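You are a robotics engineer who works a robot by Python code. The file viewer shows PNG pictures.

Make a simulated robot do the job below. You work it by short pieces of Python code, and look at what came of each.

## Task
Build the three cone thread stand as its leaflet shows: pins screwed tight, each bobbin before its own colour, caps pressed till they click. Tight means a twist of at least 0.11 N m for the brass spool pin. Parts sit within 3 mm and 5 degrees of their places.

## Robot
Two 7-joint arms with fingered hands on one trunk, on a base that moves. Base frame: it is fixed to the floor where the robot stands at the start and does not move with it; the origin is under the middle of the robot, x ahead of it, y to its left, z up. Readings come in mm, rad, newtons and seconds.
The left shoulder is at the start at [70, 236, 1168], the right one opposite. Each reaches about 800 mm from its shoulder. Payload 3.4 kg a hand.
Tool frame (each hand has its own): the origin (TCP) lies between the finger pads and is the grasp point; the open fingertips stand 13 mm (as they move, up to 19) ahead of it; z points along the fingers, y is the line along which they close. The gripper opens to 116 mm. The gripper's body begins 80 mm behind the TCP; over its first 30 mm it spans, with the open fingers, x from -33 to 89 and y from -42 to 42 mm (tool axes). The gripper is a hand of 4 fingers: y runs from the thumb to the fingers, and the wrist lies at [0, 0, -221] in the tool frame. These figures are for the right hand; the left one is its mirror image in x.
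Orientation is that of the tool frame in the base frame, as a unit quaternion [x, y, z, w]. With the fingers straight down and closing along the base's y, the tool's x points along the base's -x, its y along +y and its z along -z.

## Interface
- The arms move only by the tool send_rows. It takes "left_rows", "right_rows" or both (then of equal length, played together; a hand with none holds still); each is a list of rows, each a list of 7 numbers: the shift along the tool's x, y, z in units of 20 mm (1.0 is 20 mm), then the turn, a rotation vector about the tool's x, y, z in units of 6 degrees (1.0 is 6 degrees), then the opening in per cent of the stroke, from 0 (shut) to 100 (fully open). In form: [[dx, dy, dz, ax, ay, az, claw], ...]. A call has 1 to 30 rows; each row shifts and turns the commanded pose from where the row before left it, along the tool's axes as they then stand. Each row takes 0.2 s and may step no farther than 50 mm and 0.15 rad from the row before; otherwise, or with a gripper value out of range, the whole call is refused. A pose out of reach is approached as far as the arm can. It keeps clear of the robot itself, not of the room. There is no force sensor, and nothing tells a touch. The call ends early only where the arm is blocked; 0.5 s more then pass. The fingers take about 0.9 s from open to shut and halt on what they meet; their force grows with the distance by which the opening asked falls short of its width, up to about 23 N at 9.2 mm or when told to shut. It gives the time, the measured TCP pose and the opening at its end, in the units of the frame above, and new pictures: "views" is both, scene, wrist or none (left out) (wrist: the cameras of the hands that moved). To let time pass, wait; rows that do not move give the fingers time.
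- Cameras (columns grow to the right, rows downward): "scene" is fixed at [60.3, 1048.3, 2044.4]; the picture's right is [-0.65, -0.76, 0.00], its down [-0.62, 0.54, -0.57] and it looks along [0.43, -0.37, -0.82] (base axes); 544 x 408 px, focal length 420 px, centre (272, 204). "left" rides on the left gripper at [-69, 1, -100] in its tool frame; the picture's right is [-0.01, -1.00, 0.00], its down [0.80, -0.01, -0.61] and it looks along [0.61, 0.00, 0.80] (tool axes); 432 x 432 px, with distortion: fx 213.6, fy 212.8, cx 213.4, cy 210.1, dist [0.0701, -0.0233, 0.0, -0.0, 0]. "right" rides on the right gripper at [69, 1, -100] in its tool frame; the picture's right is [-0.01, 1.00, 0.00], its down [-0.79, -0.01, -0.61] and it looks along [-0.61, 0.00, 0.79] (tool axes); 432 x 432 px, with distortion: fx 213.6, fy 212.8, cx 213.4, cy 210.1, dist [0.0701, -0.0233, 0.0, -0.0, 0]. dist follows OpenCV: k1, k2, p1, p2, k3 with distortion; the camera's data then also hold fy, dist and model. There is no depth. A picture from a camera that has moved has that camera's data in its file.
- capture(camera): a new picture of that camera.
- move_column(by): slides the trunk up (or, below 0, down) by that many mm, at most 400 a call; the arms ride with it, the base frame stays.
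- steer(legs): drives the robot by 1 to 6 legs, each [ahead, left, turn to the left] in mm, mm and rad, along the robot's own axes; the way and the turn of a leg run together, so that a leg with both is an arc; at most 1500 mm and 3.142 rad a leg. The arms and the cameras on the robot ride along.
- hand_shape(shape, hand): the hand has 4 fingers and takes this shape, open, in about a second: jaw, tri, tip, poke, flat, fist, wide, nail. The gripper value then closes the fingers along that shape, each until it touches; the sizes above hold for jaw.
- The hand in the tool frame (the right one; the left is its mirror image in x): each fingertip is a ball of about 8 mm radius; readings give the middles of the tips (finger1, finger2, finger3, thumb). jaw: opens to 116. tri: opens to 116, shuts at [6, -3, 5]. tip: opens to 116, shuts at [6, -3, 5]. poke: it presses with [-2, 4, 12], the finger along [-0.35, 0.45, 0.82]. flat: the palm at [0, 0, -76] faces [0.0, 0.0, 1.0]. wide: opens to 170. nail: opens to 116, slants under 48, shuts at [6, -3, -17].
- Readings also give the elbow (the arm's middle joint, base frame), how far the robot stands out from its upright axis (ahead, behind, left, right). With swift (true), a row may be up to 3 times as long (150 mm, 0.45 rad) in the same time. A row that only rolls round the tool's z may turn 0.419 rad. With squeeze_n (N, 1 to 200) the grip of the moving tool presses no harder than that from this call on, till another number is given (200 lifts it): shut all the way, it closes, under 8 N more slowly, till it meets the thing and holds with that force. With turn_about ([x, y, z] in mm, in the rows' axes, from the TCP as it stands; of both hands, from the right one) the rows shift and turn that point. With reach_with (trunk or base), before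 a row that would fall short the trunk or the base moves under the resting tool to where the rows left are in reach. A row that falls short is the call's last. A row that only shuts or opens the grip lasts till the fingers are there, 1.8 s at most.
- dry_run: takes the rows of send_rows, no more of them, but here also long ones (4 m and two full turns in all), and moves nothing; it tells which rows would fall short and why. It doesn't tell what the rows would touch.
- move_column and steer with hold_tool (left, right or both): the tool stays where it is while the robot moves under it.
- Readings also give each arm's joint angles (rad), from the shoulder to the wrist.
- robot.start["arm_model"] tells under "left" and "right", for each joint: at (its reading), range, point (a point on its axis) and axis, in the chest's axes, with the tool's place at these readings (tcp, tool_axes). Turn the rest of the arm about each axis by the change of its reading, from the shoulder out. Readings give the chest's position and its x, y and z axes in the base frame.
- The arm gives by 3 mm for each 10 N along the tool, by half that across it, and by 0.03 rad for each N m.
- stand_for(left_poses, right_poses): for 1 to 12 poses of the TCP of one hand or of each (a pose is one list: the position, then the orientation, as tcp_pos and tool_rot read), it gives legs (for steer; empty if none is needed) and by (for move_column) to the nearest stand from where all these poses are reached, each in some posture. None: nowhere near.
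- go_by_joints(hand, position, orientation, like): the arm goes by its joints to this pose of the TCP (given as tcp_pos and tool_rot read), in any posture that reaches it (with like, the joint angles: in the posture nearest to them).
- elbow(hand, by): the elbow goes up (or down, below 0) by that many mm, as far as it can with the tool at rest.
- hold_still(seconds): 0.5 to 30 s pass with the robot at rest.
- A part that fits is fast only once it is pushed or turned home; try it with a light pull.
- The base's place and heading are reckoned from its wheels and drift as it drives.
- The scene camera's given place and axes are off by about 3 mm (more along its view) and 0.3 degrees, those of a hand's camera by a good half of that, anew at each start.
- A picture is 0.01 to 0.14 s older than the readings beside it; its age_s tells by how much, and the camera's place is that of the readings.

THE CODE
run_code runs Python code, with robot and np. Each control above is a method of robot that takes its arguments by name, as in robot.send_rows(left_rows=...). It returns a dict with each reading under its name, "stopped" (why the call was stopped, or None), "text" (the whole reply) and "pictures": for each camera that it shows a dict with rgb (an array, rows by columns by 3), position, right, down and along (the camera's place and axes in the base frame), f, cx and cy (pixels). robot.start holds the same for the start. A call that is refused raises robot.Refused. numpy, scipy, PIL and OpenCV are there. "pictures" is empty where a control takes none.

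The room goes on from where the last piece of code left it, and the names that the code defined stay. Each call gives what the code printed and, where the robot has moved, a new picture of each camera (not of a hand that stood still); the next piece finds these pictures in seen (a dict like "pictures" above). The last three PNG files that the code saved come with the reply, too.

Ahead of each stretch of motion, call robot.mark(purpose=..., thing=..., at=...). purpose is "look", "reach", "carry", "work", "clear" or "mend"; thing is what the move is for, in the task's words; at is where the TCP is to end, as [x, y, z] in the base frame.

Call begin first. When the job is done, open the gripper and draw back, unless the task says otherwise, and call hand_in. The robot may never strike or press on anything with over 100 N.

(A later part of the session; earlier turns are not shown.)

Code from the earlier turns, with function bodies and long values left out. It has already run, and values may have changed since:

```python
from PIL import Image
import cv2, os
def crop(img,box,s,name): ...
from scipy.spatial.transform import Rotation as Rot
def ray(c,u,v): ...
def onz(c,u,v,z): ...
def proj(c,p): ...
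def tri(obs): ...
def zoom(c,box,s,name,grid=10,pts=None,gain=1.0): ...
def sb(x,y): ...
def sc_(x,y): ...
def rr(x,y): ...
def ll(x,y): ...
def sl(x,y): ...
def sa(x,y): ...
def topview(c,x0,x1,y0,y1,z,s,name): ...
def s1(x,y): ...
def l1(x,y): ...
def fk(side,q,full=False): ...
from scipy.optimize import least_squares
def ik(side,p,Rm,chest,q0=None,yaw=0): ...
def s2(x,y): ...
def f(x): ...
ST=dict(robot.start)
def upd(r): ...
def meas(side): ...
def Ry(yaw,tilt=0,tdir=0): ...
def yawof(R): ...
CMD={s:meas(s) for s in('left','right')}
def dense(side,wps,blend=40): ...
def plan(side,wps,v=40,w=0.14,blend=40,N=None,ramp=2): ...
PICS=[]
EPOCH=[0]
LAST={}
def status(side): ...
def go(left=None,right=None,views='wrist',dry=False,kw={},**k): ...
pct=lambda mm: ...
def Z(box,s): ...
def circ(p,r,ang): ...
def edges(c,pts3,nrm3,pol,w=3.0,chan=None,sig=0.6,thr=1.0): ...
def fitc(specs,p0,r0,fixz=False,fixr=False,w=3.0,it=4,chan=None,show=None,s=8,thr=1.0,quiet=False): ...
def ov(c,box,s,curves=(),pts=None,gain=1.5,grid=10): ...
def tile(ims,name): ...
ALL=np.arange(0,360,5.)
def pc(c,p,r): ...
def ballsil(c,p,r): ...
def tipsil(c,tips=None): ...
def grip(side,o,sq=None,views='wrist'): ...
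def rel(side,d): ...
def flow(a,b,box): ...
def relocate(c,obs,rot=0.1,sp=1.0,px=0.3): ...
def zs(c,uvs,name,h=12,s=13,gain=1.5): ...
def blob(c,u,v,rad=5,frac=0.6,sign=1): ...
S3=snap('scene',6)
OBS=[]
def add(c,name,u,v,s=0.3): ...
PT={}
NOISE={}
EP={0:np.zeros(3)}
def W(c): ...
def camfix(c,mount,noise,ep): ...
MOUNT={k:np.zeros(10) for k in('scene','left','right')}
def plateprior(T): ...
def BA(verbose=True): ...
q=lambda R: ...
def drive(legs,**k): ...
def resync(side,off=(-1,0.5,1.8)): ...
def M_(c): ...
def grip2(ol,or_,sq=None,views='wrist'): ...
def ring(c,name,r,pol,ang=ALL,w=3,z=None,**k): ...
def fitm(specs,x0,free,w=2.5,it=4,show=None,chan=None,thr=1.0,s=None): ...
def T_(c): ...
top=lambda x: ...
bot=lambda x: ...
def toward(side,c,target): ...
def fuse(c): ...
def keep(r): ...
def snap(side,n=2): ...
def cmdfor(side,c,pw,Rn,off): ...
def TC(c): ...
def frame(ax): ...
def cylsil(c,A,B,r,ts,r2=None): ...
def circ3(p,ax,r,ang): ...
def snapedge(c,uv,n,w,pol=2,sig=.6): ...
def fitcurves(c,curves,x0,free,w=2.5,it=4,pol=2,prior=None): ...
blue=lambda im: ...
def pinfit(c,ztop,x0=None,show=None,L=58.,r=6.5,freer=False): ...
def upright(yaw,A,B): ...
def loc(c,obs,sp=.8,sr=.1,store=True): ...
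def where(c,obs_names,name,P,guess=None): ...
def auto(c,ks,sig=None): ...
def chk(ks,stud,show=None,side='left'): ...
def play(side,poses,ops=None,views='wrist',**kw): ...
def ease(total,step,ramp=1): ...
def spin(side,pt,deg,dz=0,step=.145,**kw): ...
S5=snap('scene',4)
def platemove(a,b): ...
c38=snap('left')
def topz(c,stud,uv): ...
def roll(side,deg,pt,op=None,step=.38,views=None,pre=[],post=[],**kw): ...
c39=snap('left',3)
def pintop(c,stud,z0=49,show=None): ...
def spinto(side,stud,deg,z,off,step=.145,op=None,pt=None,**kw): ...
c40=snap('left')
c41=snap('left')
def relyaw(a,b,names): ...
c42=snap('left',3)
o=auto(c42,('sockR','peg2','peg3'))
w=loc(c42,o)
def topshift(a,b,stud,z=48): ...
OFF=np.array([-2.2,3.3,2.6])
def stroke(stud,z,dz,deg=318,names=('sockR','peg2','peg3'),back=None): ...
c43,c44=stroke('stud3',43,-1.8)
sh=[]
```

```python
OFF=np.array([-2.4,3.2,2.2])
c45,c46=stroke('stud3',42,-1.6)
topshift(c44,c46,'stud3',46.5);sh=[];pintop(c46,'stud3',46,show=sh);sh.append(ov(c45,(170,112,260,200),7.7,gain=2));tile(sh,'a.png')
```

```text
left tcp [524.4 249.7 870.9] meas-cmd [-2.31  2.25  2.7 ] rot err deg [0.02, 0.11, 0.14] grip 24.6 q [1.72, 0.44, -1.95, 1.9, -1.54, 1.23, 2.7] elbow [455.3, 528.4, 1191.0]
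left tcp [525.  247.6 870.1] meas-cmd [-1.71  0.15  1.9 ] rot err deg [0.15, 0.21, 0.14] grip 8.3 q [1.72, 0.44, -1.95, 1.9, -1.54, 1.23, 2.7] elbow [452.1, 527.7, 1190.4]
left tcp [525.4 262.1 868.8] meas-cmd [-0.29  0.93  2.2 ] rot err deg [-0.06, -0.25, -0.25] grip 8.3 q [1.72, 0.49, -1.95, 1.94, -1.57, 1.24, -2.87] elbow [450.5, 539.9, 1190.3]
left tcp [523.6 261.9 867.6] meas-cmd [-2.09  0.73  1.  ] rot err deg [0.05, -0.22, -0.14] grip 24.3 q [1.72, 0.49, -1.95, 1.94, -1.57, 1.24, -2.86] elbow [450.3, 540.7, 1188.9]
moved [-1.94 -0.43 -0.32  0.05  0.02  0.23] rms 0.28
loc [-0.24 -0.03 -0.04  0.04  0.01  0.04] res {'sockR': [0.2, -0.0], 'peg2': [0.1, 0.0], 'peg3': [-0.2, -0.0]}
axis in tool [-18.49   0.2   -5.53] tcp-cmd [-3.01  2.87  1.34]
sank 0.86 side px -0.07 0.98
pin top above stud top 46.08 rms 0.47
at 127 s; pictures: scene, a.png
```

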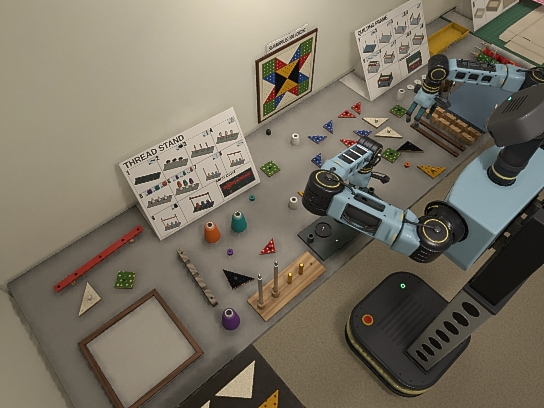

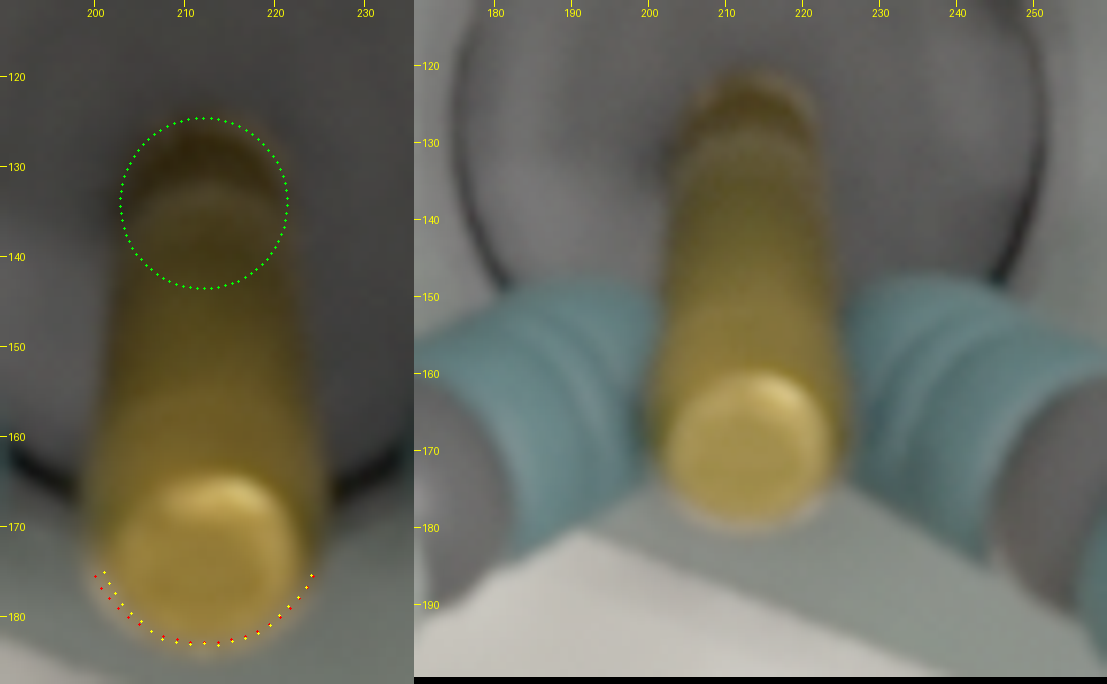

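```python
AX=np.array([-18.9,0.3,0]);OFF=np.array([-2.5,3.2,1.8])
c47,c48=stroke('stud3',41,-1.6)
topshift(c46,c48,'stud3',45.7);sh=[];pintop(c48,'stud3',45.3,show=sh);sh.append(ov(c47,(170,112,260,200),7.7,gain=2));tile(sh,'a.png')
```

```text
left tcp [524.  248.2 868.7] meas-cmd [-2.53  0.66  1.1 ] rot err deg [0.02, 0.11, 0.14] grip 24.7 q [1.72, 0.44, -1.95, 1.9, -1.54, 1.23, 2.7] elbow [452.0, 531.0, 1191.7]
left tcp [524.4 248.4 869.2] meas-cmd [-2.13  0.86  1.6 ] rot err deg [-0.08, 0.24, -0.09] grip 5.9 q [1.72, 0.44, -1.95, 1.9, -1.54, 1.23, 2.69] elbow [451.9, 528.7, 1195.6]
left tcp [528.8 263.9 866.1] meas-cmd [3.29 2.85 0.1 ] rot err deg [0.16, -0.2, 0.11] grip 5.5 q [1.73, 0.49, -1.96, 1.93, -1.56, 1.23, -2.87] elbow [447.2, 542.4, 1192.1]
left tcp [522.1 260.8 867.1] meas-cmd [-3.41 -0.25  1.1 ] rot err deg [0.06, 0.25, 0.11] grip 24.2 q [1.72, 0.48, -1.96, 1.93, -1.56, 1.23, -2.87] elbow [446.8, 540.4, 1188.6]
Traceback (most recent call last):
  File "code81", line 3, in <module>
    c47,c48=stroke('stud3',41,-1.6)
            ~~~~~~^^^^^^^^^^^^^^^^^
  File "code79", line 8, in stroke
    relyaw(a,b,names)
    ~~~~~~^^^^^^^^^^^
  File "code78", line 7, in relyaw
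    ob[k]=oa[k]+flow(a,b,bx)[0]
                ~~~~^^^^^^^^
  File "code22", line 7, in flow
    cc,W=cv2.findTransformECC(T,B,W,cv2.MOTION_TRANSLATION,(3,100,1e-5),None,1)
         ~~~~~~~~~~~~~~~~~~~~^^^^^^^^^^^^^^^^^^^^^^^^^^^^^^^^^^^^^^^^^^^^^^^^^^
cv2.error: OpenCV(4.12.0) /io/opencv/modules/video/src/ecc.cpp:589: error: (-7:Iterations do not converge) The algorithm stopped before its convergence. The correlation is going to be minimized. Images may be uncorrelated or non-overlapped in function 'findTransformECC'
at 140 s; pictures: scene
```

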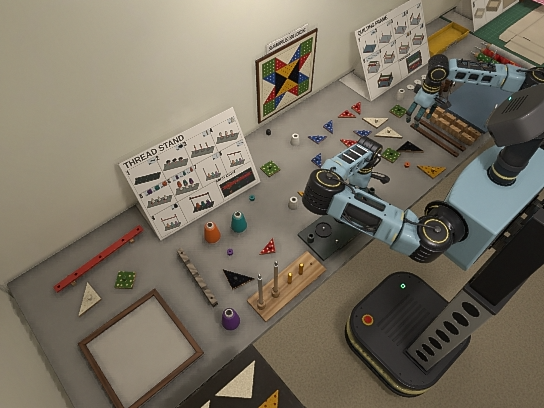

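```python
c48=LAST['left'];c47=[c for c in PICS if c['cam']=='left'][-3]
print(c47['tips'])
o=auto(c48,('sockR','peg2','peg3'));w=loc(c48,o);print('axis in tool',w['R'].T@(PT['stud3']+[0,0,45]-w['tcp']))
topshift(c46,c48,'stud3',45.7);sh=[];pintop(c48,'stud3',45.3,show=sh);sh.append(ov(c47,(170,102,260,190),7.7,gain=2));tile(sh,'a.png')
tile([Image.fromarray(c['rgb']) for c in(c45,c47,c48)],'b.png')
```

```text
[[-18.3   9.3   2.1]
 [ 18.8   4.3   4.3]
 [ 18.7  -7.    3.7]
 [-17.8  -7.8   1.8]]
loc [ 1.62  1.37 -0.59  0.05 -0.01  0.25] res {'sockR': [0.3, 0.2], 'peg2': [0.2, -0.2], 'peg3': [-0.3, 0.1]}
axis in tool [-19.44   0.63  -6.84]
sank 0.5 side px 0.12 0.97
pin top above stud top 45.46 rms 0.53
at 140 s; pictures: a.png, b.png
```

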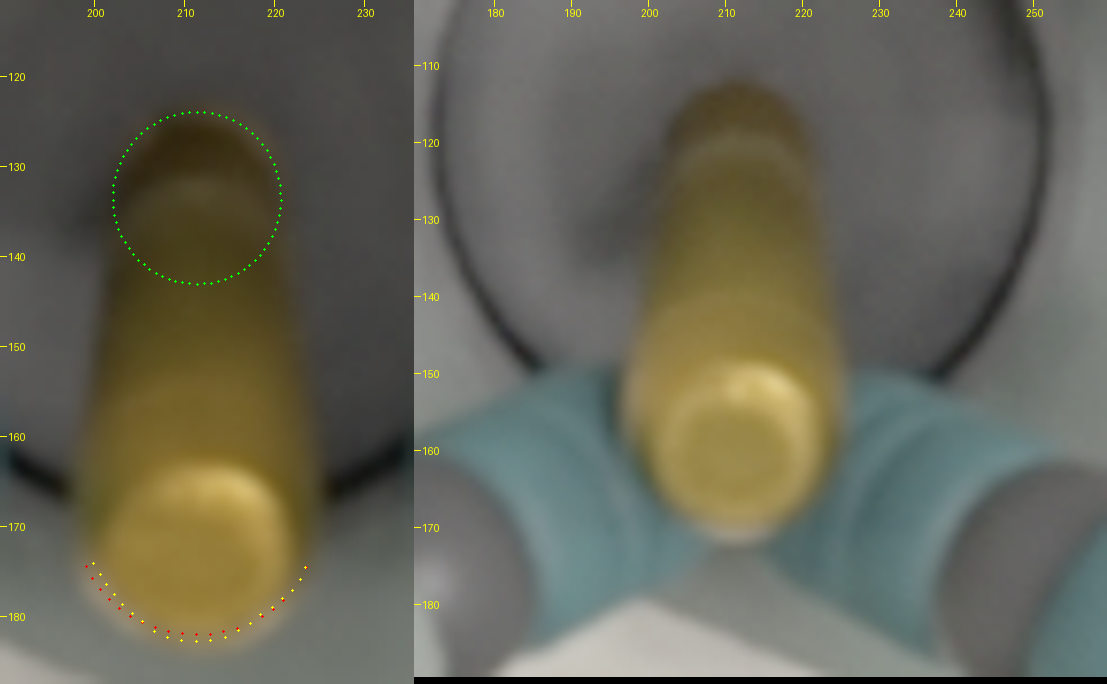

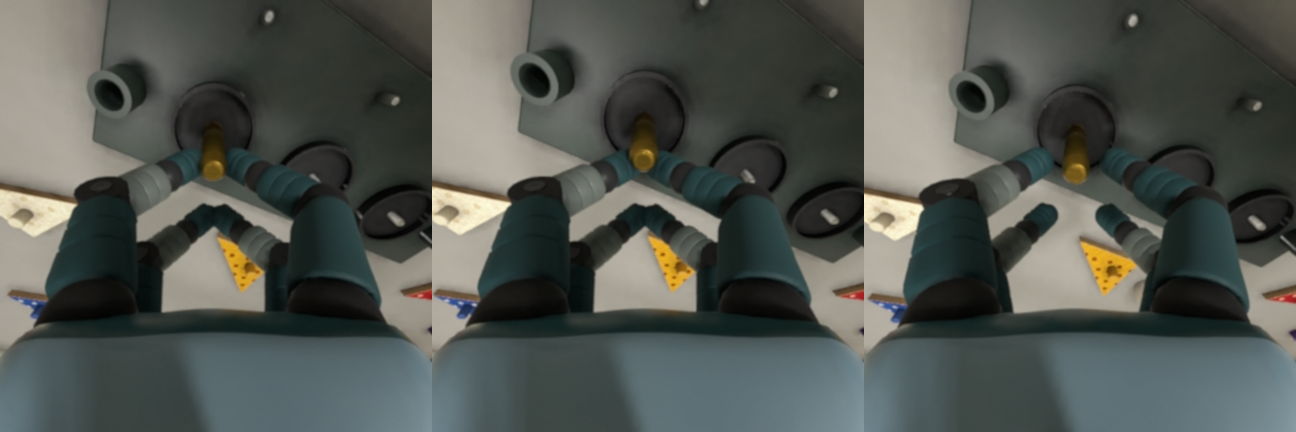

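```python
S6=snap('scene',6)
for n,bx in dict(FL=(291,228,305,242),sockL=(304,229,317,245),NL=(317,252,330,264),peg1=(331,235,342,246),rack=(300,250,312,262),cone=(204,219,222,243)).items():
    try: print(n,flow(S3,S6,bx),flow(S5,S6,bx))
    except Exception as e: print(n,'fail')
# plate features against the table's patches in the hand camera
for c in(c39,c42,c44,c46,c48):
    w=W(c);print(c['id'],NOISE[c['id']])
w46,w48=W(c46),W(c48)
for n,uv in dict(yellow=(249,270),cream=(22,218),red=(420,296)).items():
    p=onz(w46,*uv,805);d=proj(w48,p)-uv
    bx=(max(0,uv[0]-14),uv[1]-14,min(431,uv[0]+11),uv[1]+14)
    try: print(n,'predicted',d,'seen',flow(c46,c48,bx))
    except: print(n,'fail')
```

```text
FL (array([ 0.02, -0.2 ]), 0.99) (array([ 0.21, -0.15]), 0.99)
sockL (array([ 0.05, -0.24]), 0.94) (array([ 0.12, -0.25]), 0.98)
NL (array([-0.25, -0.4 ]), 0.95) (array([-0.31, -0.44]), 0.93)
peg1 (array([-0.09,  0.3 ]), 0.91) (array([-0.08,  0.26]), 0.93)
rack (array([-0.79,  0.4 ]), 0.51) (array([0.03, 0.01]), 1.0)
cone (array([-0.  ,  0.01]), 1.0) (array([-0.01,  0.01]), 1.0)
81 [ 0.    0.26 -0.04  0.03  0.    0.02]
87 [ 0.5   0.27 -0.51  0.03 -0.01 -0.02]
91 [ 1.23  0.11 -0.25  0.02 -0.01 -0.06]
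95 [-0.24 -0.03 -0.04  0.04  0.01  0.04]
99 [ 1.62  1.37 -0.59  0.05 -0.01  0.25]
yellow predicted [-1.15  1.37] seen (array([-0.76,  2.03]), 0.99)
cream predicted [-3.93 -0.07] seen (array([-2.2 ,  2.13]), 0.99)
red predicted [-0.98  2.01] seen (array([-0.18,  1.77]), 0.99)
at 140 s; pictures: none, as the robot has not moved
```

```python
def newepoch(c,obs,bump=True):
    if bump: EPOCH[0]+=1;EP[EPOCH[0]]=EP[c['epoch']].copy();c['epoch']=EPOCH[0]
    e=c['epoch'];mo=MOUNT[c['cam']]
    def f(x):
        d=camfix(c,mo,x[3:],x[:3]);return np.r_[np.concatenate([(proj(d,PT[k])-v[:2])/v[2] for k,v in obs.items()]),x[3:6]/.5,x[6:]/.08,(x[:3]-EP[e])/[15,15,1.5]]
    r=least_squares(f,np.r_[EP[e],np.zeros(6)]);EP[e]=r.x[:3];print('epoch',e,EP[e]);return loc(c,obs)
o=auto(c48,('sockR','peg2','peg3'));w=newepoch(c48,o)
print('tcp-cmd',w['tcp']-CMD['left'][0])
AX=np.array([-18.3,0.4,0]);OFF=np.array([-2.2,3.2,1.0])
spinto('left','stud3',150,40,OFF,step=.3);c49=snap('left',3)
w=W(c49);print('axis in tool',w['R'].T@(PT['stud3']+[0,0,45]-w['tcp']))
sh=[];A,B=pinfit(c49,-5.3,show=sh);sh.append(ov(c49,(170,102,260,190),7.7,gain=2));tile(sh,'a.png')
```

```text
epoch 3 [1.   3.42 0.51]
loc [ 0.   -0.   -0.61  0.04 -0.01  0.  ] res {'sockR': [0.1, -0.2], 'peg2': [0.1, 0.0], 'peg3': [-0.1, 0.1]}
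tcp-cmd [-2.2   4.02  0.51]
left tcp [487.6 254.3 868.8] meas-cmd [-2.27 -0.07  1.4 ] rot err deg [-0.11, 0.01, 0.13] grip 24.2 q [1.74, 0.49, -1.97, 2.06, -1.58, 1.22, -0.12] elbow [448.8, 540.4, 1194.7]
axis in tool [-17.16  -0.42  -4.4 ]
top [-16.02   0.02  -5.3 ] bottom [-17.    -0.18  52.7 ] r 6.5 rms 0.33
at 143 s; pictures: scene, left, a.png
```

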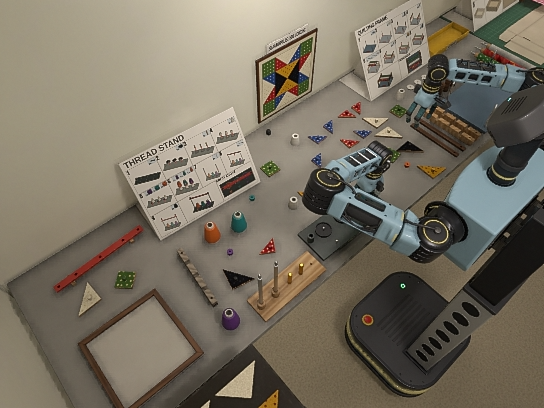

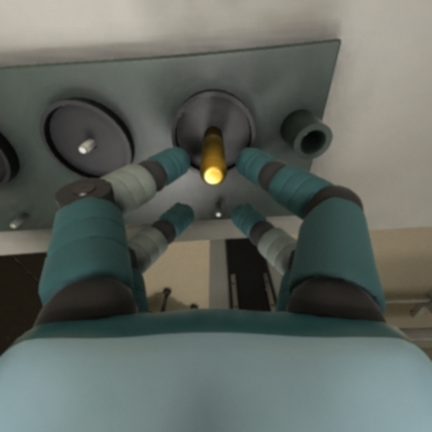

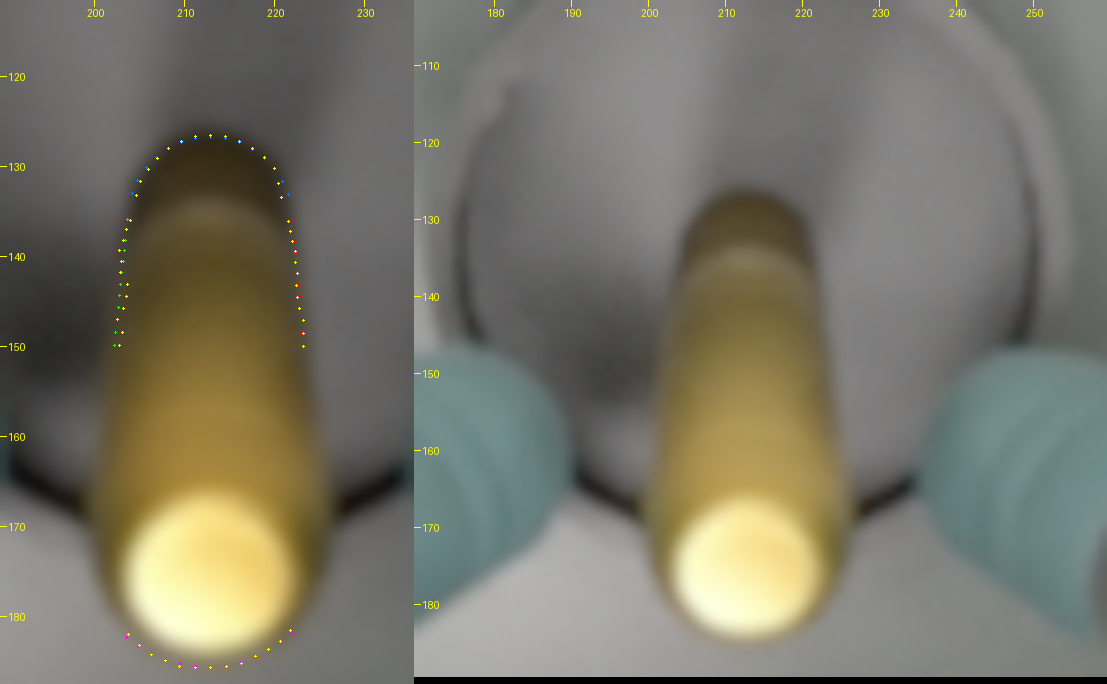

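```python
OFF=np.array([-1.1,3.2,1.0])
p,R=CMD['left'];pn=PT['stud3']-OFF+[0,0,40]-R@AX
play('left',[(pn,R),(pn,R)],ops=[pct(24),0],views=None,squeeze_n=200)
spinto('left','stud3',-150,39.3,OFF,step=.15);c50=snap('left',2);print(ST['left_fingertips'])
sh=[ov(c45,(170,102,260,190),7.7,gain=2),ov(c50,(170,102,260,190),7.7,gain=2)];tile(sh,'a.png')
```

```text
left tcp [487.7 255.4 869.1] meas-cmd [-1.07  1.03  1.7 ] rot err deg [0.0, 0.0, -0.1] grip 5.8 q [1.74, 0.48, -1.96, 2.06, -1.58, 1.22, -0.12] elbow [446.8, 539.3, 1197.6]
left tcp [517.7 260.3 868.3] meas-cmd [-5.83 -0.59  1.6 ] rot err deg [0.4, 0.32, -0.25] grip 0.0 q [1.71, 0.49, -1.95, 1.94, -1.56, 1.24, -2.86] elbow [446.9, 541.3, 1190.0]
[[-19.4, 6.8, 4.4], [19.4, 4.6, 5.2], [19.1, -5.3, 5.0], [-20.5, -1.9, 2.3]]
at 149 s; pictures: scene, left, a.png
```

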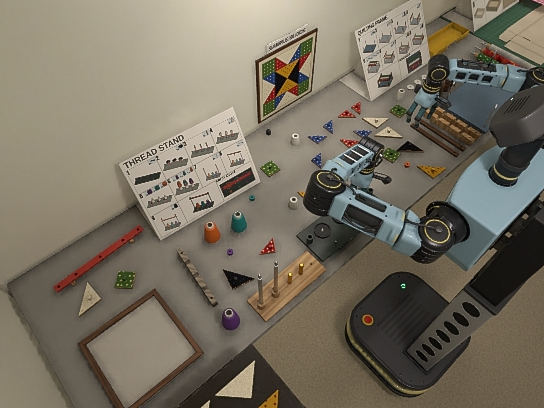

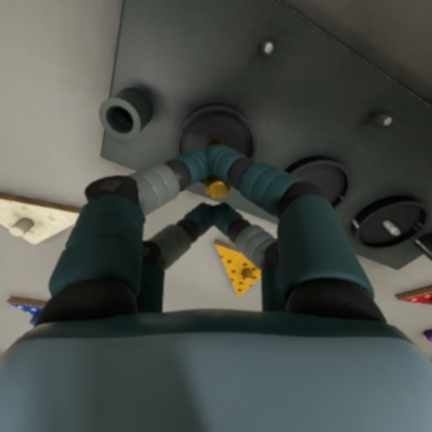

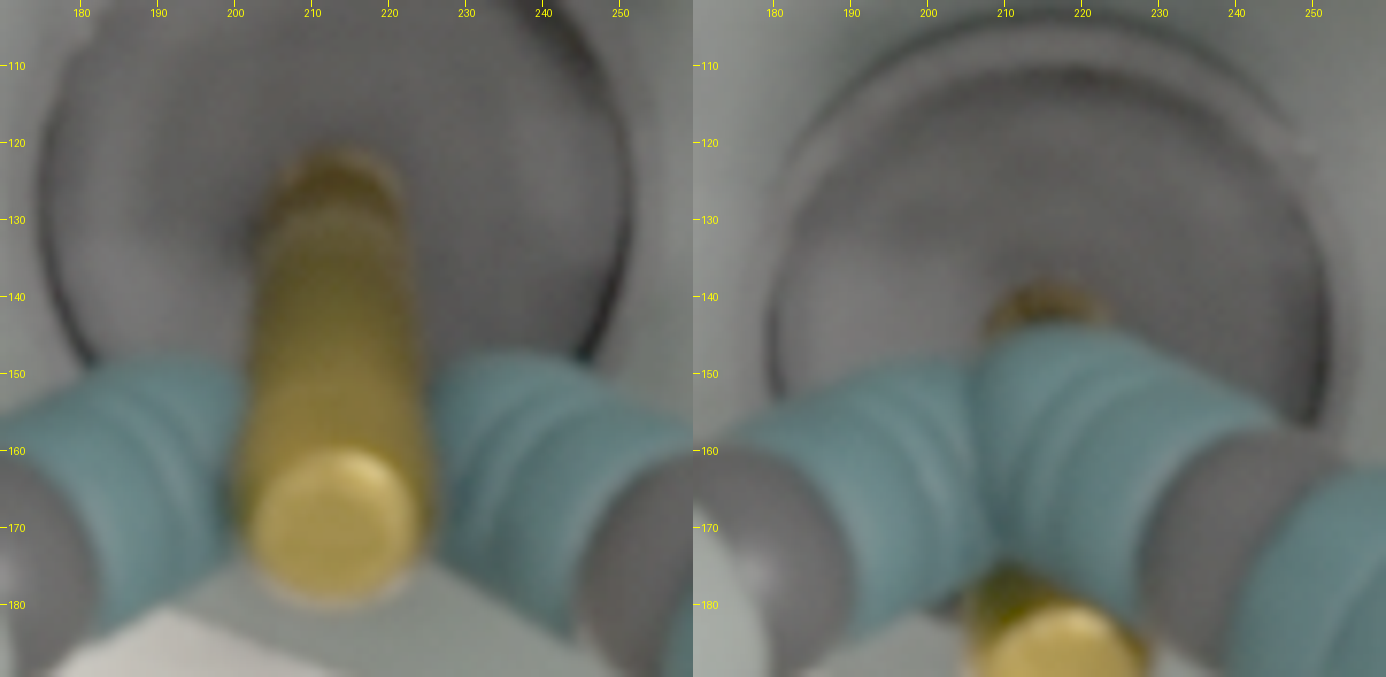

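```python
robot.mark(purpose='clear',thing='brass spool pin (first)',at=[520,262,915])
grip('left',pct(27));c51=snap('left',3)
o=auto(c51,('sockR','peg2','peg3'));w=newepoch(c51,o)
print('axis in tool',w['R'].T@(PT['stud3']+[0,0,45]-w['tcp']),'tcp-cmd',w['tcp']-CMD['left'][0])
topshift(c48,c51,'stud3',45.3);topshift(c46,c51,'stud3',45.7);sh=[];pintop(c48,'stud3',45.3,show=sh);pintop(c51,'stud3',45.3,show=sh);tile(sh,'a.png')
S7=snap('scene',6)
for n,bx in dict(FL=(291,228,305,242),sockL=(304,229,317,245),NL=(317,252,330,264)).items(): print(n,flow(S3,S7,bx))
```

```text
left tcp [520.7 262.5 869.2] meas-cmd [-2.83  1.61  2.5 ] rot err deg [-0.11, -0.02, -0.14] grip 26.7 q [1.71, 0.5, -1.95, 1.94, -1.57, 1.24, -2.87] elbow [447.2, 541.7, 1190.1]
epoch 4 [0.44 4.74 0.26]
loc [-0.12  0.29 -3.83 -0.91 -0.42 -0.  ] res {'sockR': [-5.3, -0.5], 'peg2': [-1.6, -3.8], 'peg3': [3.9, 3.3]}
axis in tool [-18.46   3.9   -8.08] tcp-cmd [-2.37  6.37 -1.45]
Traceback (most recent call last):
  File "code86", line 6, in <module>
    topshift(c48,c51,'stud3',45.3);topshift(c46,c51,'stud3',45.7);sh=[];pintop(c48,'stud3',45.3,show=sh);pintop(c51,'stud3',45.3,show=sh);tile(sh,'a.png')
    ~~~~~~~~^^^^^^^^^^^^^^^^^^^^^^
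  File "code78", line 22, in topshift
    d,cc=flow(a,A,(int(u)-11,int(v)-12,int(u)+12,int(v)+12));g=proj(wa,P_-[0,0,1])[1]-v
         ~~~~^^^^^^^^^^^^^^^^^^^^^^^^^^^^^^^^^^^^^^^^^^^^^^^
  File "code22", line 7, in flow
    cc,W=cv2.findTransformECC(T,B,W,cv2.MOTION_TRANSLATION,(3,100,1e-5),None,1)
         ~~~~~~~~~~~~~~~~~~~~^^^^^^^^^^^^^^^^^^^^^^^^^^^^^^^^^^^^^^^^^^^^^^^^^^
cv2.error: OpenCV(4.12.0) /io/opencv/modules/video/src/ecc.cpp:589: error: (-7:Iterations do not converge) The algorithm stopped before its convergence. The correlation is going to be minimized. Images may be uncorrelated or non-overlapped in function 'findTransformECC'
at 150 s; pictures: scene, left
```

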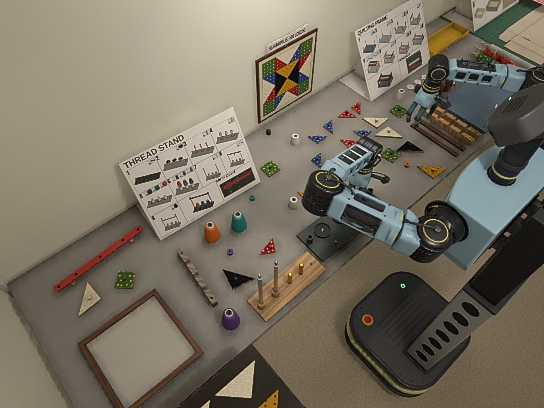

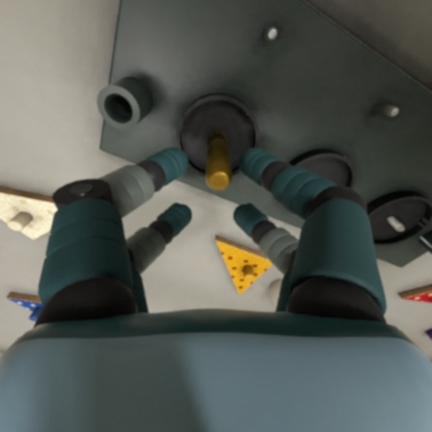

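```python
NOISE.pop(c51['id']);EP[4]=EP[3].copy()
newepoch(c51,{'sockR':(116.5,109,1),'peg3':(271,34,1),'peg2':(394,112,1)},bump=False)
o=auto(c51,('sockR','peg2','peg3'));w=newepoch(c51,o,bump=False)
print('axis in tool',w['R'].T@(PT['stud3']+[0,0,45]-w['tcp']),'tcp-cmd',w['tcp']-CMD['left'][0])
topshift(c48,c51,'stud3',45.3);topshift(c46,c51,'stud3',45.7);sh=[];pintop(c48,'stud3',45.3,show=sh);pintop(c51,'stud3',45.3,show=sh);tile(sh,'a.png')
S7=snap('scene',6)
for n,bx in dict(FL=(291,228,305,242),sockL=(304,229,317,245),NL=(317,252,330,264)).items(): print(n,flow(S3,S7,bx))
```

```text
epoch 4 [-0.69 -2.33 -0.11]
loc [-0.02  0.03 -0.84 -0.01 -0.01 -0.  ] res {'sockR': [0.8, -0.1], 'peg3': [-0.2, -0.3], 'peg2': [-0.6, -0.0]}
epoch 4 [-0.23 -2.71 -0.16]
loc [ 0.   -0.   -0.63  0.03 -0.    0.  ] res {'sockR': [0.2, -0.1], 'peg2': [0.1, 0.1], 'peg3': [-0.2, -0.0]}
axis in tool [-14.47  -2.98  -4.94] tcp-cmd [-3.18 -1.52  1.76]
sank -0.06 side px -0.13 0.95
sank 0.32 side px 0.02 0.96
pin top above stud top 45.66 rms 0.56
pin top above stud top 45.96 rms 0.48
FL (array([-1.23,  0.95]), 0.97)
sockL (array([-1.1 ,  1.02]), 0.96)
NL (array([-0.89,  0.47]), 0.81)
at 150 s; pictures: a.png
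```

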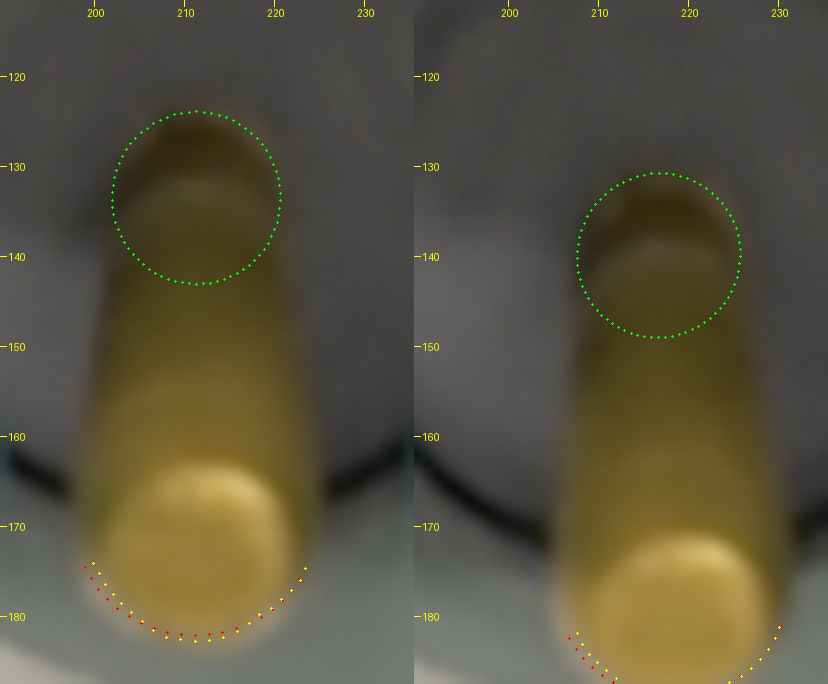

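```python
def rob(pw,e):
    "world point -> robot's frame as of epoch e"
    ep=EP[e];o=np.array([500,300,0.]);return Rot.from_euler('z',-ep[2],degrees=True).as_matrix()@(np.array(pw,float)-o-[ep[0],ep[1],0])+o
MC=np.array([-1.5,0.5,2.2])   # usual measured minus commanded
robot.mark(purpose='reach',thing='brass spool pin (second)',at=[428,590,867])
R1=Ry(215);pin2=rob(PT['pin2'],2);t=pin2+[0,0,32]-R1@AX-MC
p0=CMD['left'][0]+[3,3,0]
wp=[(p0+[0,0,45],Ry(28),pct(27)),([480,440,935],Ry(125)),(t+[0,-15,15],Ry(205)),(t,R1)]
go(left=wp,dry=True,blend=30)
go(left=wp,blend=30);c52=snap('left')
w=M_(c52);print(proj(w,pin2),proj(w,rob(PT['pin3'],2)))
```

```text
27 rows
every row is in reach
left fingertips at the last pose, as now bent (base frame): [[431.0, 615.0, 898.0], [400.0, 593.0, 897.0], [424.0, 559.0, 897.0], [455.0, 579.0, 897.0]]
left tcp [428.5 587.7 903.2] meas-cmd [-1.21  2.05  3.48] rot err deg [-0.14, 0.07, -0.09] grip 26.6 q [2.0, 1.9, -2.09, 2.34, -1.74, 1.59, -0.48] elbow [143.0, 702.5, 1124.6]
[213.75 145.47] [142.23  96.15]
at 156 s; pictures: scene, left
```

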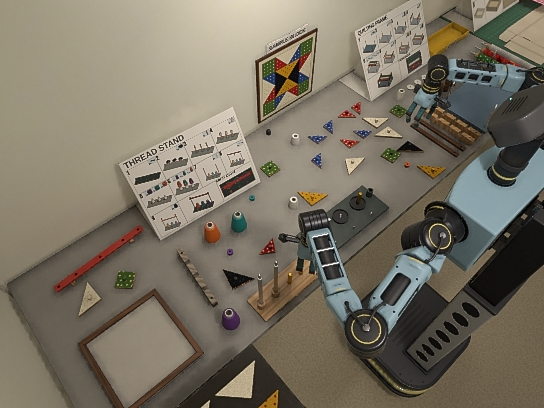

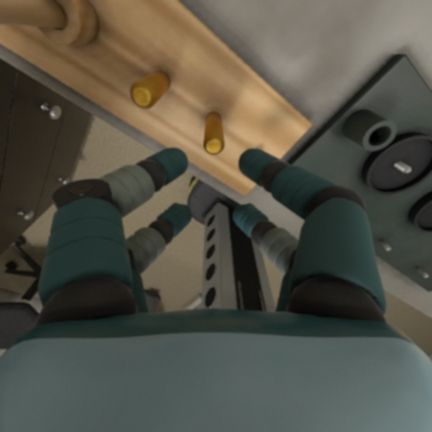

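```python
def standing_pin(c,guess):
    w=M_(c)
    def cur(x):
        A=np.array([x[0],x[1],869.9]);B=A-[0,0,58];d=w['position']-A;a0=np.degrees(np.arctan2(d[1],d[0]))
        return cylsil(w,A,B,6.5,np.linspace(.1,.95,12))+[proj(w,circ(B,6.5,a0+np.arange(-60,61,10))),proj(w,circ(A-[0,0,2.2],6.5,a0+180+np.arange(-60,61,10)))]
    x,rms,e=fitcurves(w,cur,guess[:2],[0,1],w=3.5,pol=blue);print('pin at',x,'rms',round(rms,2));uv=np.vstack(cur(x));lo=uv.min(0).astype(int)-10;hi=uv.max(0).astype(int)+10
    ov(c,(lo[0],lo[1],hi[0],hi[1]),8,cur(x),e).save('b.png');return np.r_[x,869.9]
def pickpin(c,guess):
    p=standing_pin(c,guess);w=M_(c);d=p-[0,0,4]-(w['tcp']+w['R']@AX);print('delta',d)
    go(left=[(rel('left',d*[1,1,.4]),),(rel('left',d),)],v=12,blend=6);c=snap('left')
    sh=[];A,B=pinfit(c,M_(c)['tcp'][2]-869.9,show=sh);tile(sh,'a.png');return A,B
A,B=pickpin(c52,pin2)
```

```text
pin at [442.78 597.1 ] rms 0.33
delta [ -0.02  -1.22 -36.95]
left tcp [428.6 585.7 866.6] meas-cmd [-1.1   1.27  3.83] rot err deg [-0.14, 0.07, -0.09] grip 26.6 q [1.93, 1.86, -2.17, 2.31, -1.82, 1.46, -0.47] elbow [149.3, 702.3, 1127.5]
top [-18.46   1.17  -3.81] bottom [-18.67   1.22  54.19] r 6.5 rms 0.41
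at 158 s; pictures: scene, left, b.png, a.png
```

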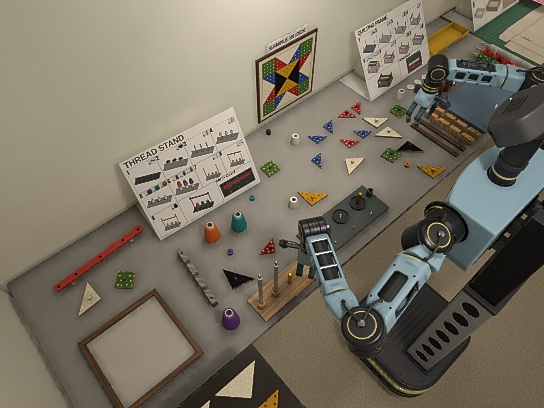

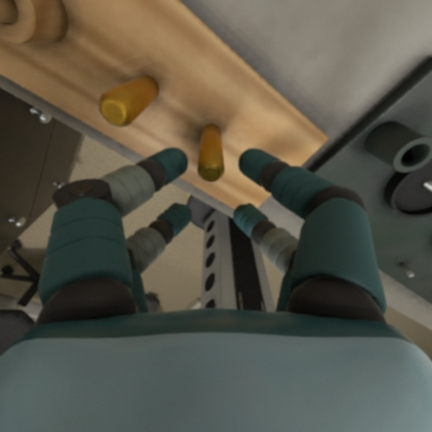

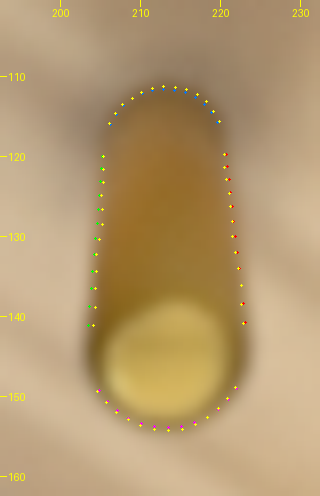

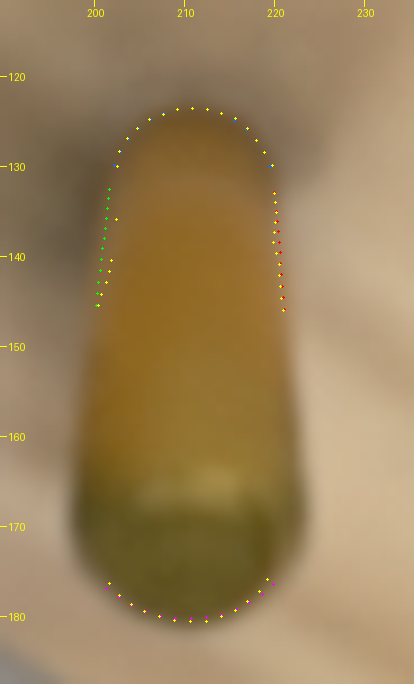

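```python
grip('left',0,sq=12,views=None)
robot.mark(purpose='carry',thing='brass spool pin (second)',at=[525,348,874])
pB=np.array([-18.3,0.3,54.])
R2=Ry(2);t=rob(PT['stud2']+[5,0,23],4)-R2@pB-MC
p0=CMD['left'][0]
wp=[(p0+[0,0,48],Ry(218)),([470,500,920],Ry(290)),(t,R2)]
go(left=wp,blend=18);c53=snap('left',3)
print([l for l in ST['text'].split('\n') if 'allow' in l])
w=W(c53);print([(k,proj(w,PT[k])) for k in PT if k[:3] in('peg','stu','soc')])
sh=[];pA,pB=pinfit(c53,-4,show=sh);tile(sh,'a.png')
```

```text
left tcp [427.6 584.8 865.8] meas-cmd [-2.1   0.37  3.03] rot err deg [-0.14, 0.07, -0.09] grip 5.8 q [1.93, 1.87, -2.17, 2.31, -1.82, 1.45, -0.47] elbow [147.2, 706.0, 1128.3]
left tcp [529.6 348.  905.2] meas-cmd [-2.2  0.9  2. ] rot err deg [0.11, 0.12, -0.17] grip 6.0 q [1.86, 0.8, -1.99, 2.08, -1.5, 1.29, 2.83] elbow [401.5, 613.1, 1209.1]
["left joints allow a turn about the tool's z of: [5.76, -0.175]"]
[('peg1', array([362.57,  11.62])), ('peg2', array([216.28,   3.72])), ('peg3', array([63.94, -7.78])), ('sockL', array([413.72, 130.23])), ('sockR', array([ -3.14, 109.76])), ('stud1', array([323.66, 122.95])), ('stud2', array([211.54, 118.63])), ('stud3', array([ 95.49, 111.48]))]
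top [-19.05   2.52  -4.  ] bottom [-18.43   0.86  54.  ] r 6.5 rms 0.36
at 165 s; pictures: scene, left, a.png
```

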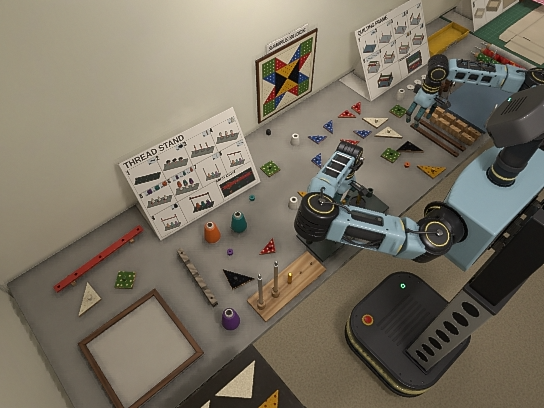

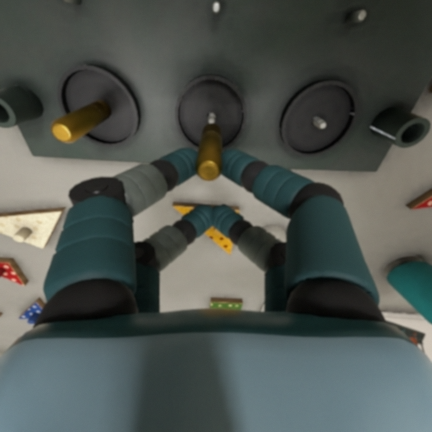

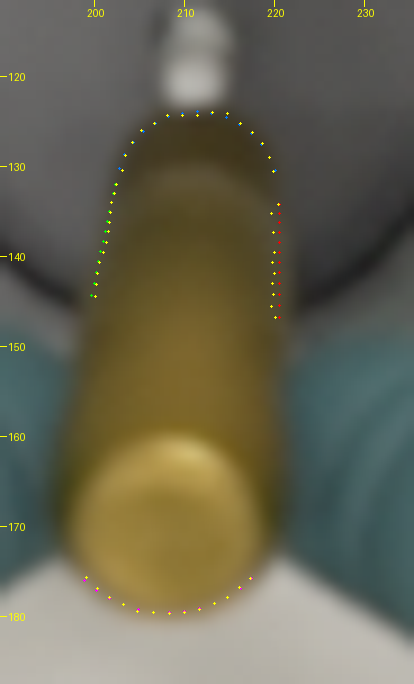

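```python
o=auto(c53,('stud1','peg1','peg2','sockL'));o['stud2']=(*blob(c53,211,120.8,5,.75),.4)
w=loc(c53,o);zs(c53,[v[:2] for v in o.values()],'a.png',h=14,s=11)
pB=pB+[0.3,0,0]
print('foot-stud',w['tcp']+w['R']@pB-PT['stud2'])
t=cmdfor('left',c53,PT['stud2']+[0,0,2.5],w['R'],pB)
go(left=[(t+[0,0,8],),(t,)],v=10,blend=6); c54=snap('left')
o=auto(c54,('stud1','peg1','peg2'));w=loc(c54,o);print('foot-stud',w['tcp']+w['R']@pB-PT['stud2'])
t_=TC(c54)
ov(w,(194,115,230,150),20,[proj(t_,circ3(pB,pB-pA,6.5,ALL)),pc(w,PT['stud2']-[0,0,15],3),pc(w,PT['stud2'],2.5)],gain=1.6).save('b.png')
```

```text
loc [-1.28  0.48 -0.39 -0.    0.01  0.15] res {'stud1': [0.1, 0.1], 'peg1': [-0.1, -0.2], 'peg2': [-0.0, 0.1], 'sockL': [-0.0, -0.2], 'stud2': [0.1, 0.0]}
foot-stud [ 3.26  0.5  22.09]
left tcp [525.3 347.2 884.3] meas-cmd [-3.24  0.61  0.69] rot err deg [0.11, 0.12, -0.17] grip 6.0 q [1.82, 0.79, -2.01, 2.08, -1.55, 1.26, 2.85] elbow [403.5, 613.4, 1201.5]
loc [ 0.29  0.99  0.52  0.03 -0.05  0.11] res {'stud1': [0.4, 0.1], 'peg1': [-0.2, -0.1], 'peg2': [-0.0, 0.0]}
foot-stud [-0.05  0.14  2.72]
at 166 s; pictures: scene, left, a.png, b.png
```

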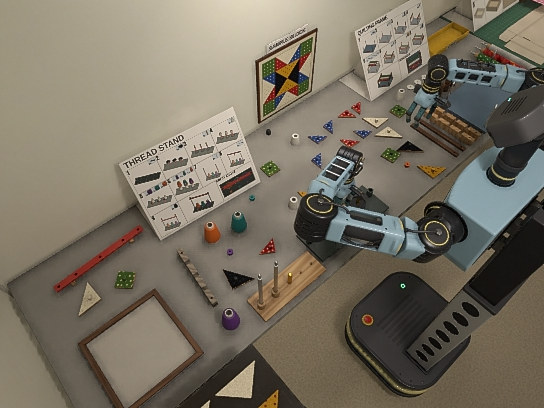

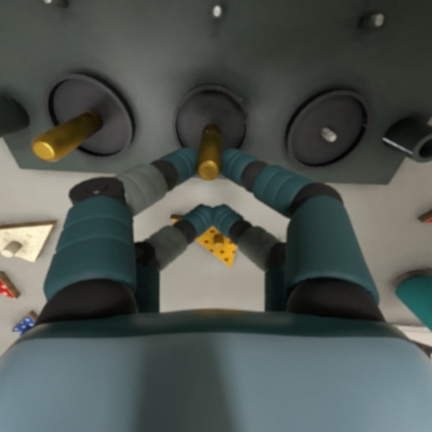

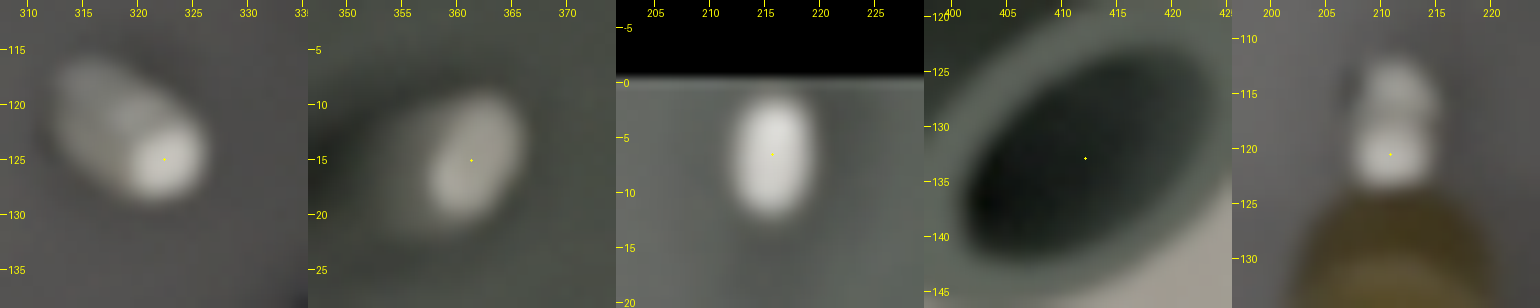

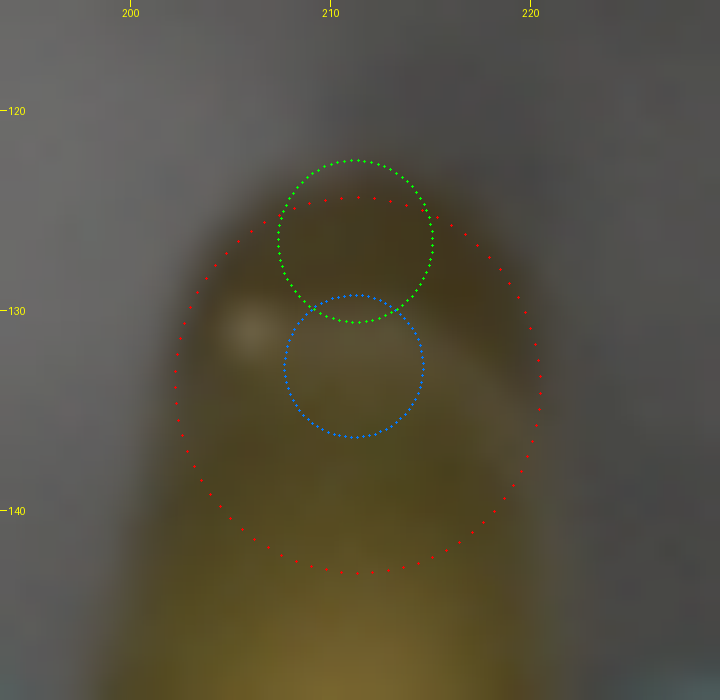

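```python
robot.mark(purpose='work',thing='brass spool pin (second)',at=[525,348,870])
go(left=[(rel('left',[0.3,-0.1,-12.3]),)],v=4)
c55=chk(('stud1','peg1','peg2'),'stud2')
sh=[];A,B=pinfit(c55,-4.8,x0=[-18.5,2,-18.4,1,6.5],show=sh);w=W(c55);print(w['tcp']+w['R']@B-PT['stud2'],w['tcp']+w['R']@A-PT['stud2']);tile(sh,'a.png')
```

```text
left tcp [526.9 348.8 873. ] meas-cmd [-1.94  2.31  1.69] rot err deg [0.11, 0.12, -0.17] grip 6.4 q [1.79, 0.78, -2.03, 2.06, -1.57, 1.24, 2.85] elbow [405.4, 612.5, 1195.6]
loc [ 0.35  0.39 -0.64  0.04  0.01  0.45] res {'stud1': [-0.1, -0.3], 'peg1': [0.2, -0.5], 'peg2': [-0.1, 0.7]}
foot-stud [ 2.09  1.32 -9.8 ] cam tcp-cmd [-1.7   0.18  1.27] top px [209.43 177.48]
top [-19.38   1.84  -4.8 ] bottom [-19.17   1.58  53.2 ] r 6.5 rms 0.26
[ 1.08  0.55 -9.  ] [ 0.93  0.16 49.  ]
at 168 s; pictures: scene, left, a.png
```

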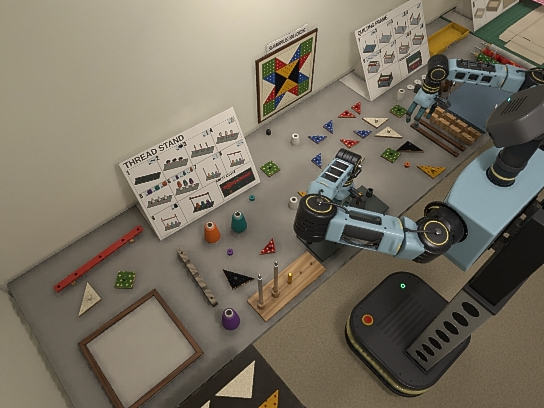

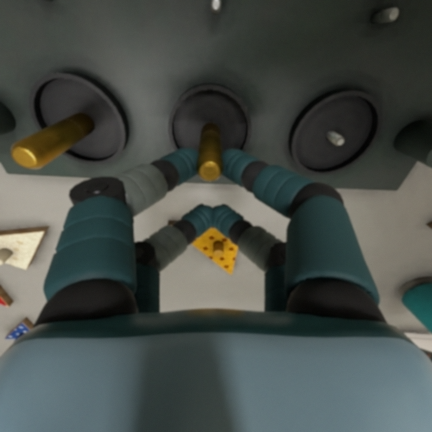

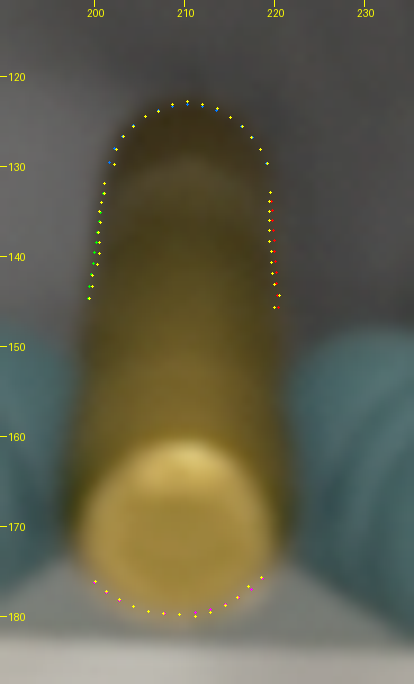

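```python
OBS[:]=[o for o in OBS if not(o[0]==c55['id'])]
pt=np.array([-19.2,1.7,0]);OFF=PT['stud2']-(CMD['left'][0]+CMD['left'][1]@pt);OFF[2]=1.0;print(OFF)
z0=CMD['left'][0][2]+OFF[2]-PT['stud2'][2]
spinto('left','stud2',-328,z0-1.2,OFF,step=.21,pt=pt);c56=snap('left');print(ST['left_fingertips'])
grip('left',pct(24));c57=snap('left',3)
w=W(c57);print([(k,proj(w,PT[k])) for k in PT if k[:3] in('peg','stu','soc')])
```

```text
[-2.79 -0.2   1.  ]
left tcp [525.3 359.5 871.7] meas-cmd [0.62 3.24 1.59] rot err deg [0.03, -0.11, -0.17] grip 6.3 q [1.8, 0.82, -2.06, 2.09, -1.59, 1.22, -2.89] elbow [398.8, 617.3, 1198.7]
[[-18.6, 13.1, 3.8], [19.1, 5.5, 3.1], [19.0, -4.9, 2.7], [-19.5, -9.4, 4.3]]
left tcp [521.7 358.3 872.6] meas-cmd [-2.98  2.04  2.49] rot err deg [0.22, 0.07, -0.03] grip 22.8 q [1.8, 0.82, -2.06, 2.09, -1.59, 1.22, -2.88] elbow [398.8, 617.3, 1198.7]
[('peg1', array([374.33, 131.31])), ('peg2', array([278.43,  33.46])), ('peg3', array([ 113.85, -129.31])), ('sockL', array([353.34, 239.55])), ('sockR', array([-77.68, -44.85])), ('stud1', array([299.02, 198.06])), ('stud2', array([209.67, 136.63])), ('stud3', array([67.49, 35.83]))]
at 176 s; pictures: scene, left
```

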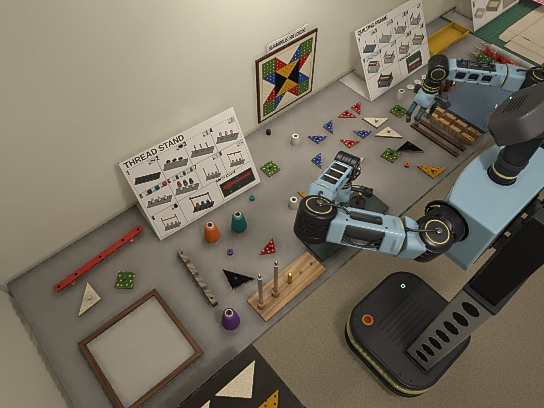

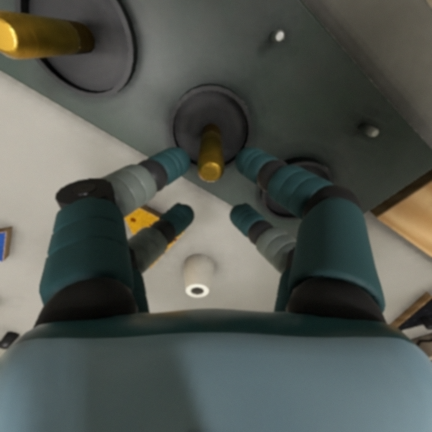

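```python
o=auto(c57,('peg1','peg2'));w=loc(c57,o,store=False)
sh=[];A,B=pinfit(c57,-4.8,x0=[-18.5,2,-18.4,1,6.5],show=sh);print('axis in tool',w['R'].T@(PT['stud2']+[0,0,45]-w['tcp']),'tcp-cmd',w['tcp']-CMD['left'][0])
pintop(c57,'stud2',48.5,show=sh);sh.append(ov(c56,(170,102,260,190),7.7,gain=2));tile(sh,'a.png')
```

```text
loc [-0.35 -0.89  0.06  0.    0.01  0.08] res {'peg1': [0.1, -0.1], 'peg2': [-0.1, 0.0]}
top [-19.17   0.85  -4.8 ] bottom [-18.83   1.38  53.2 ] r 6.5 rms 0.37
axis in tool [-18.85   1.24  -0.99] tcp-cmd [-2.81 -0.79  2.3 ]
pin top above stud top 48.18 rms 0.47
at 176 s; pictures: a.png
```

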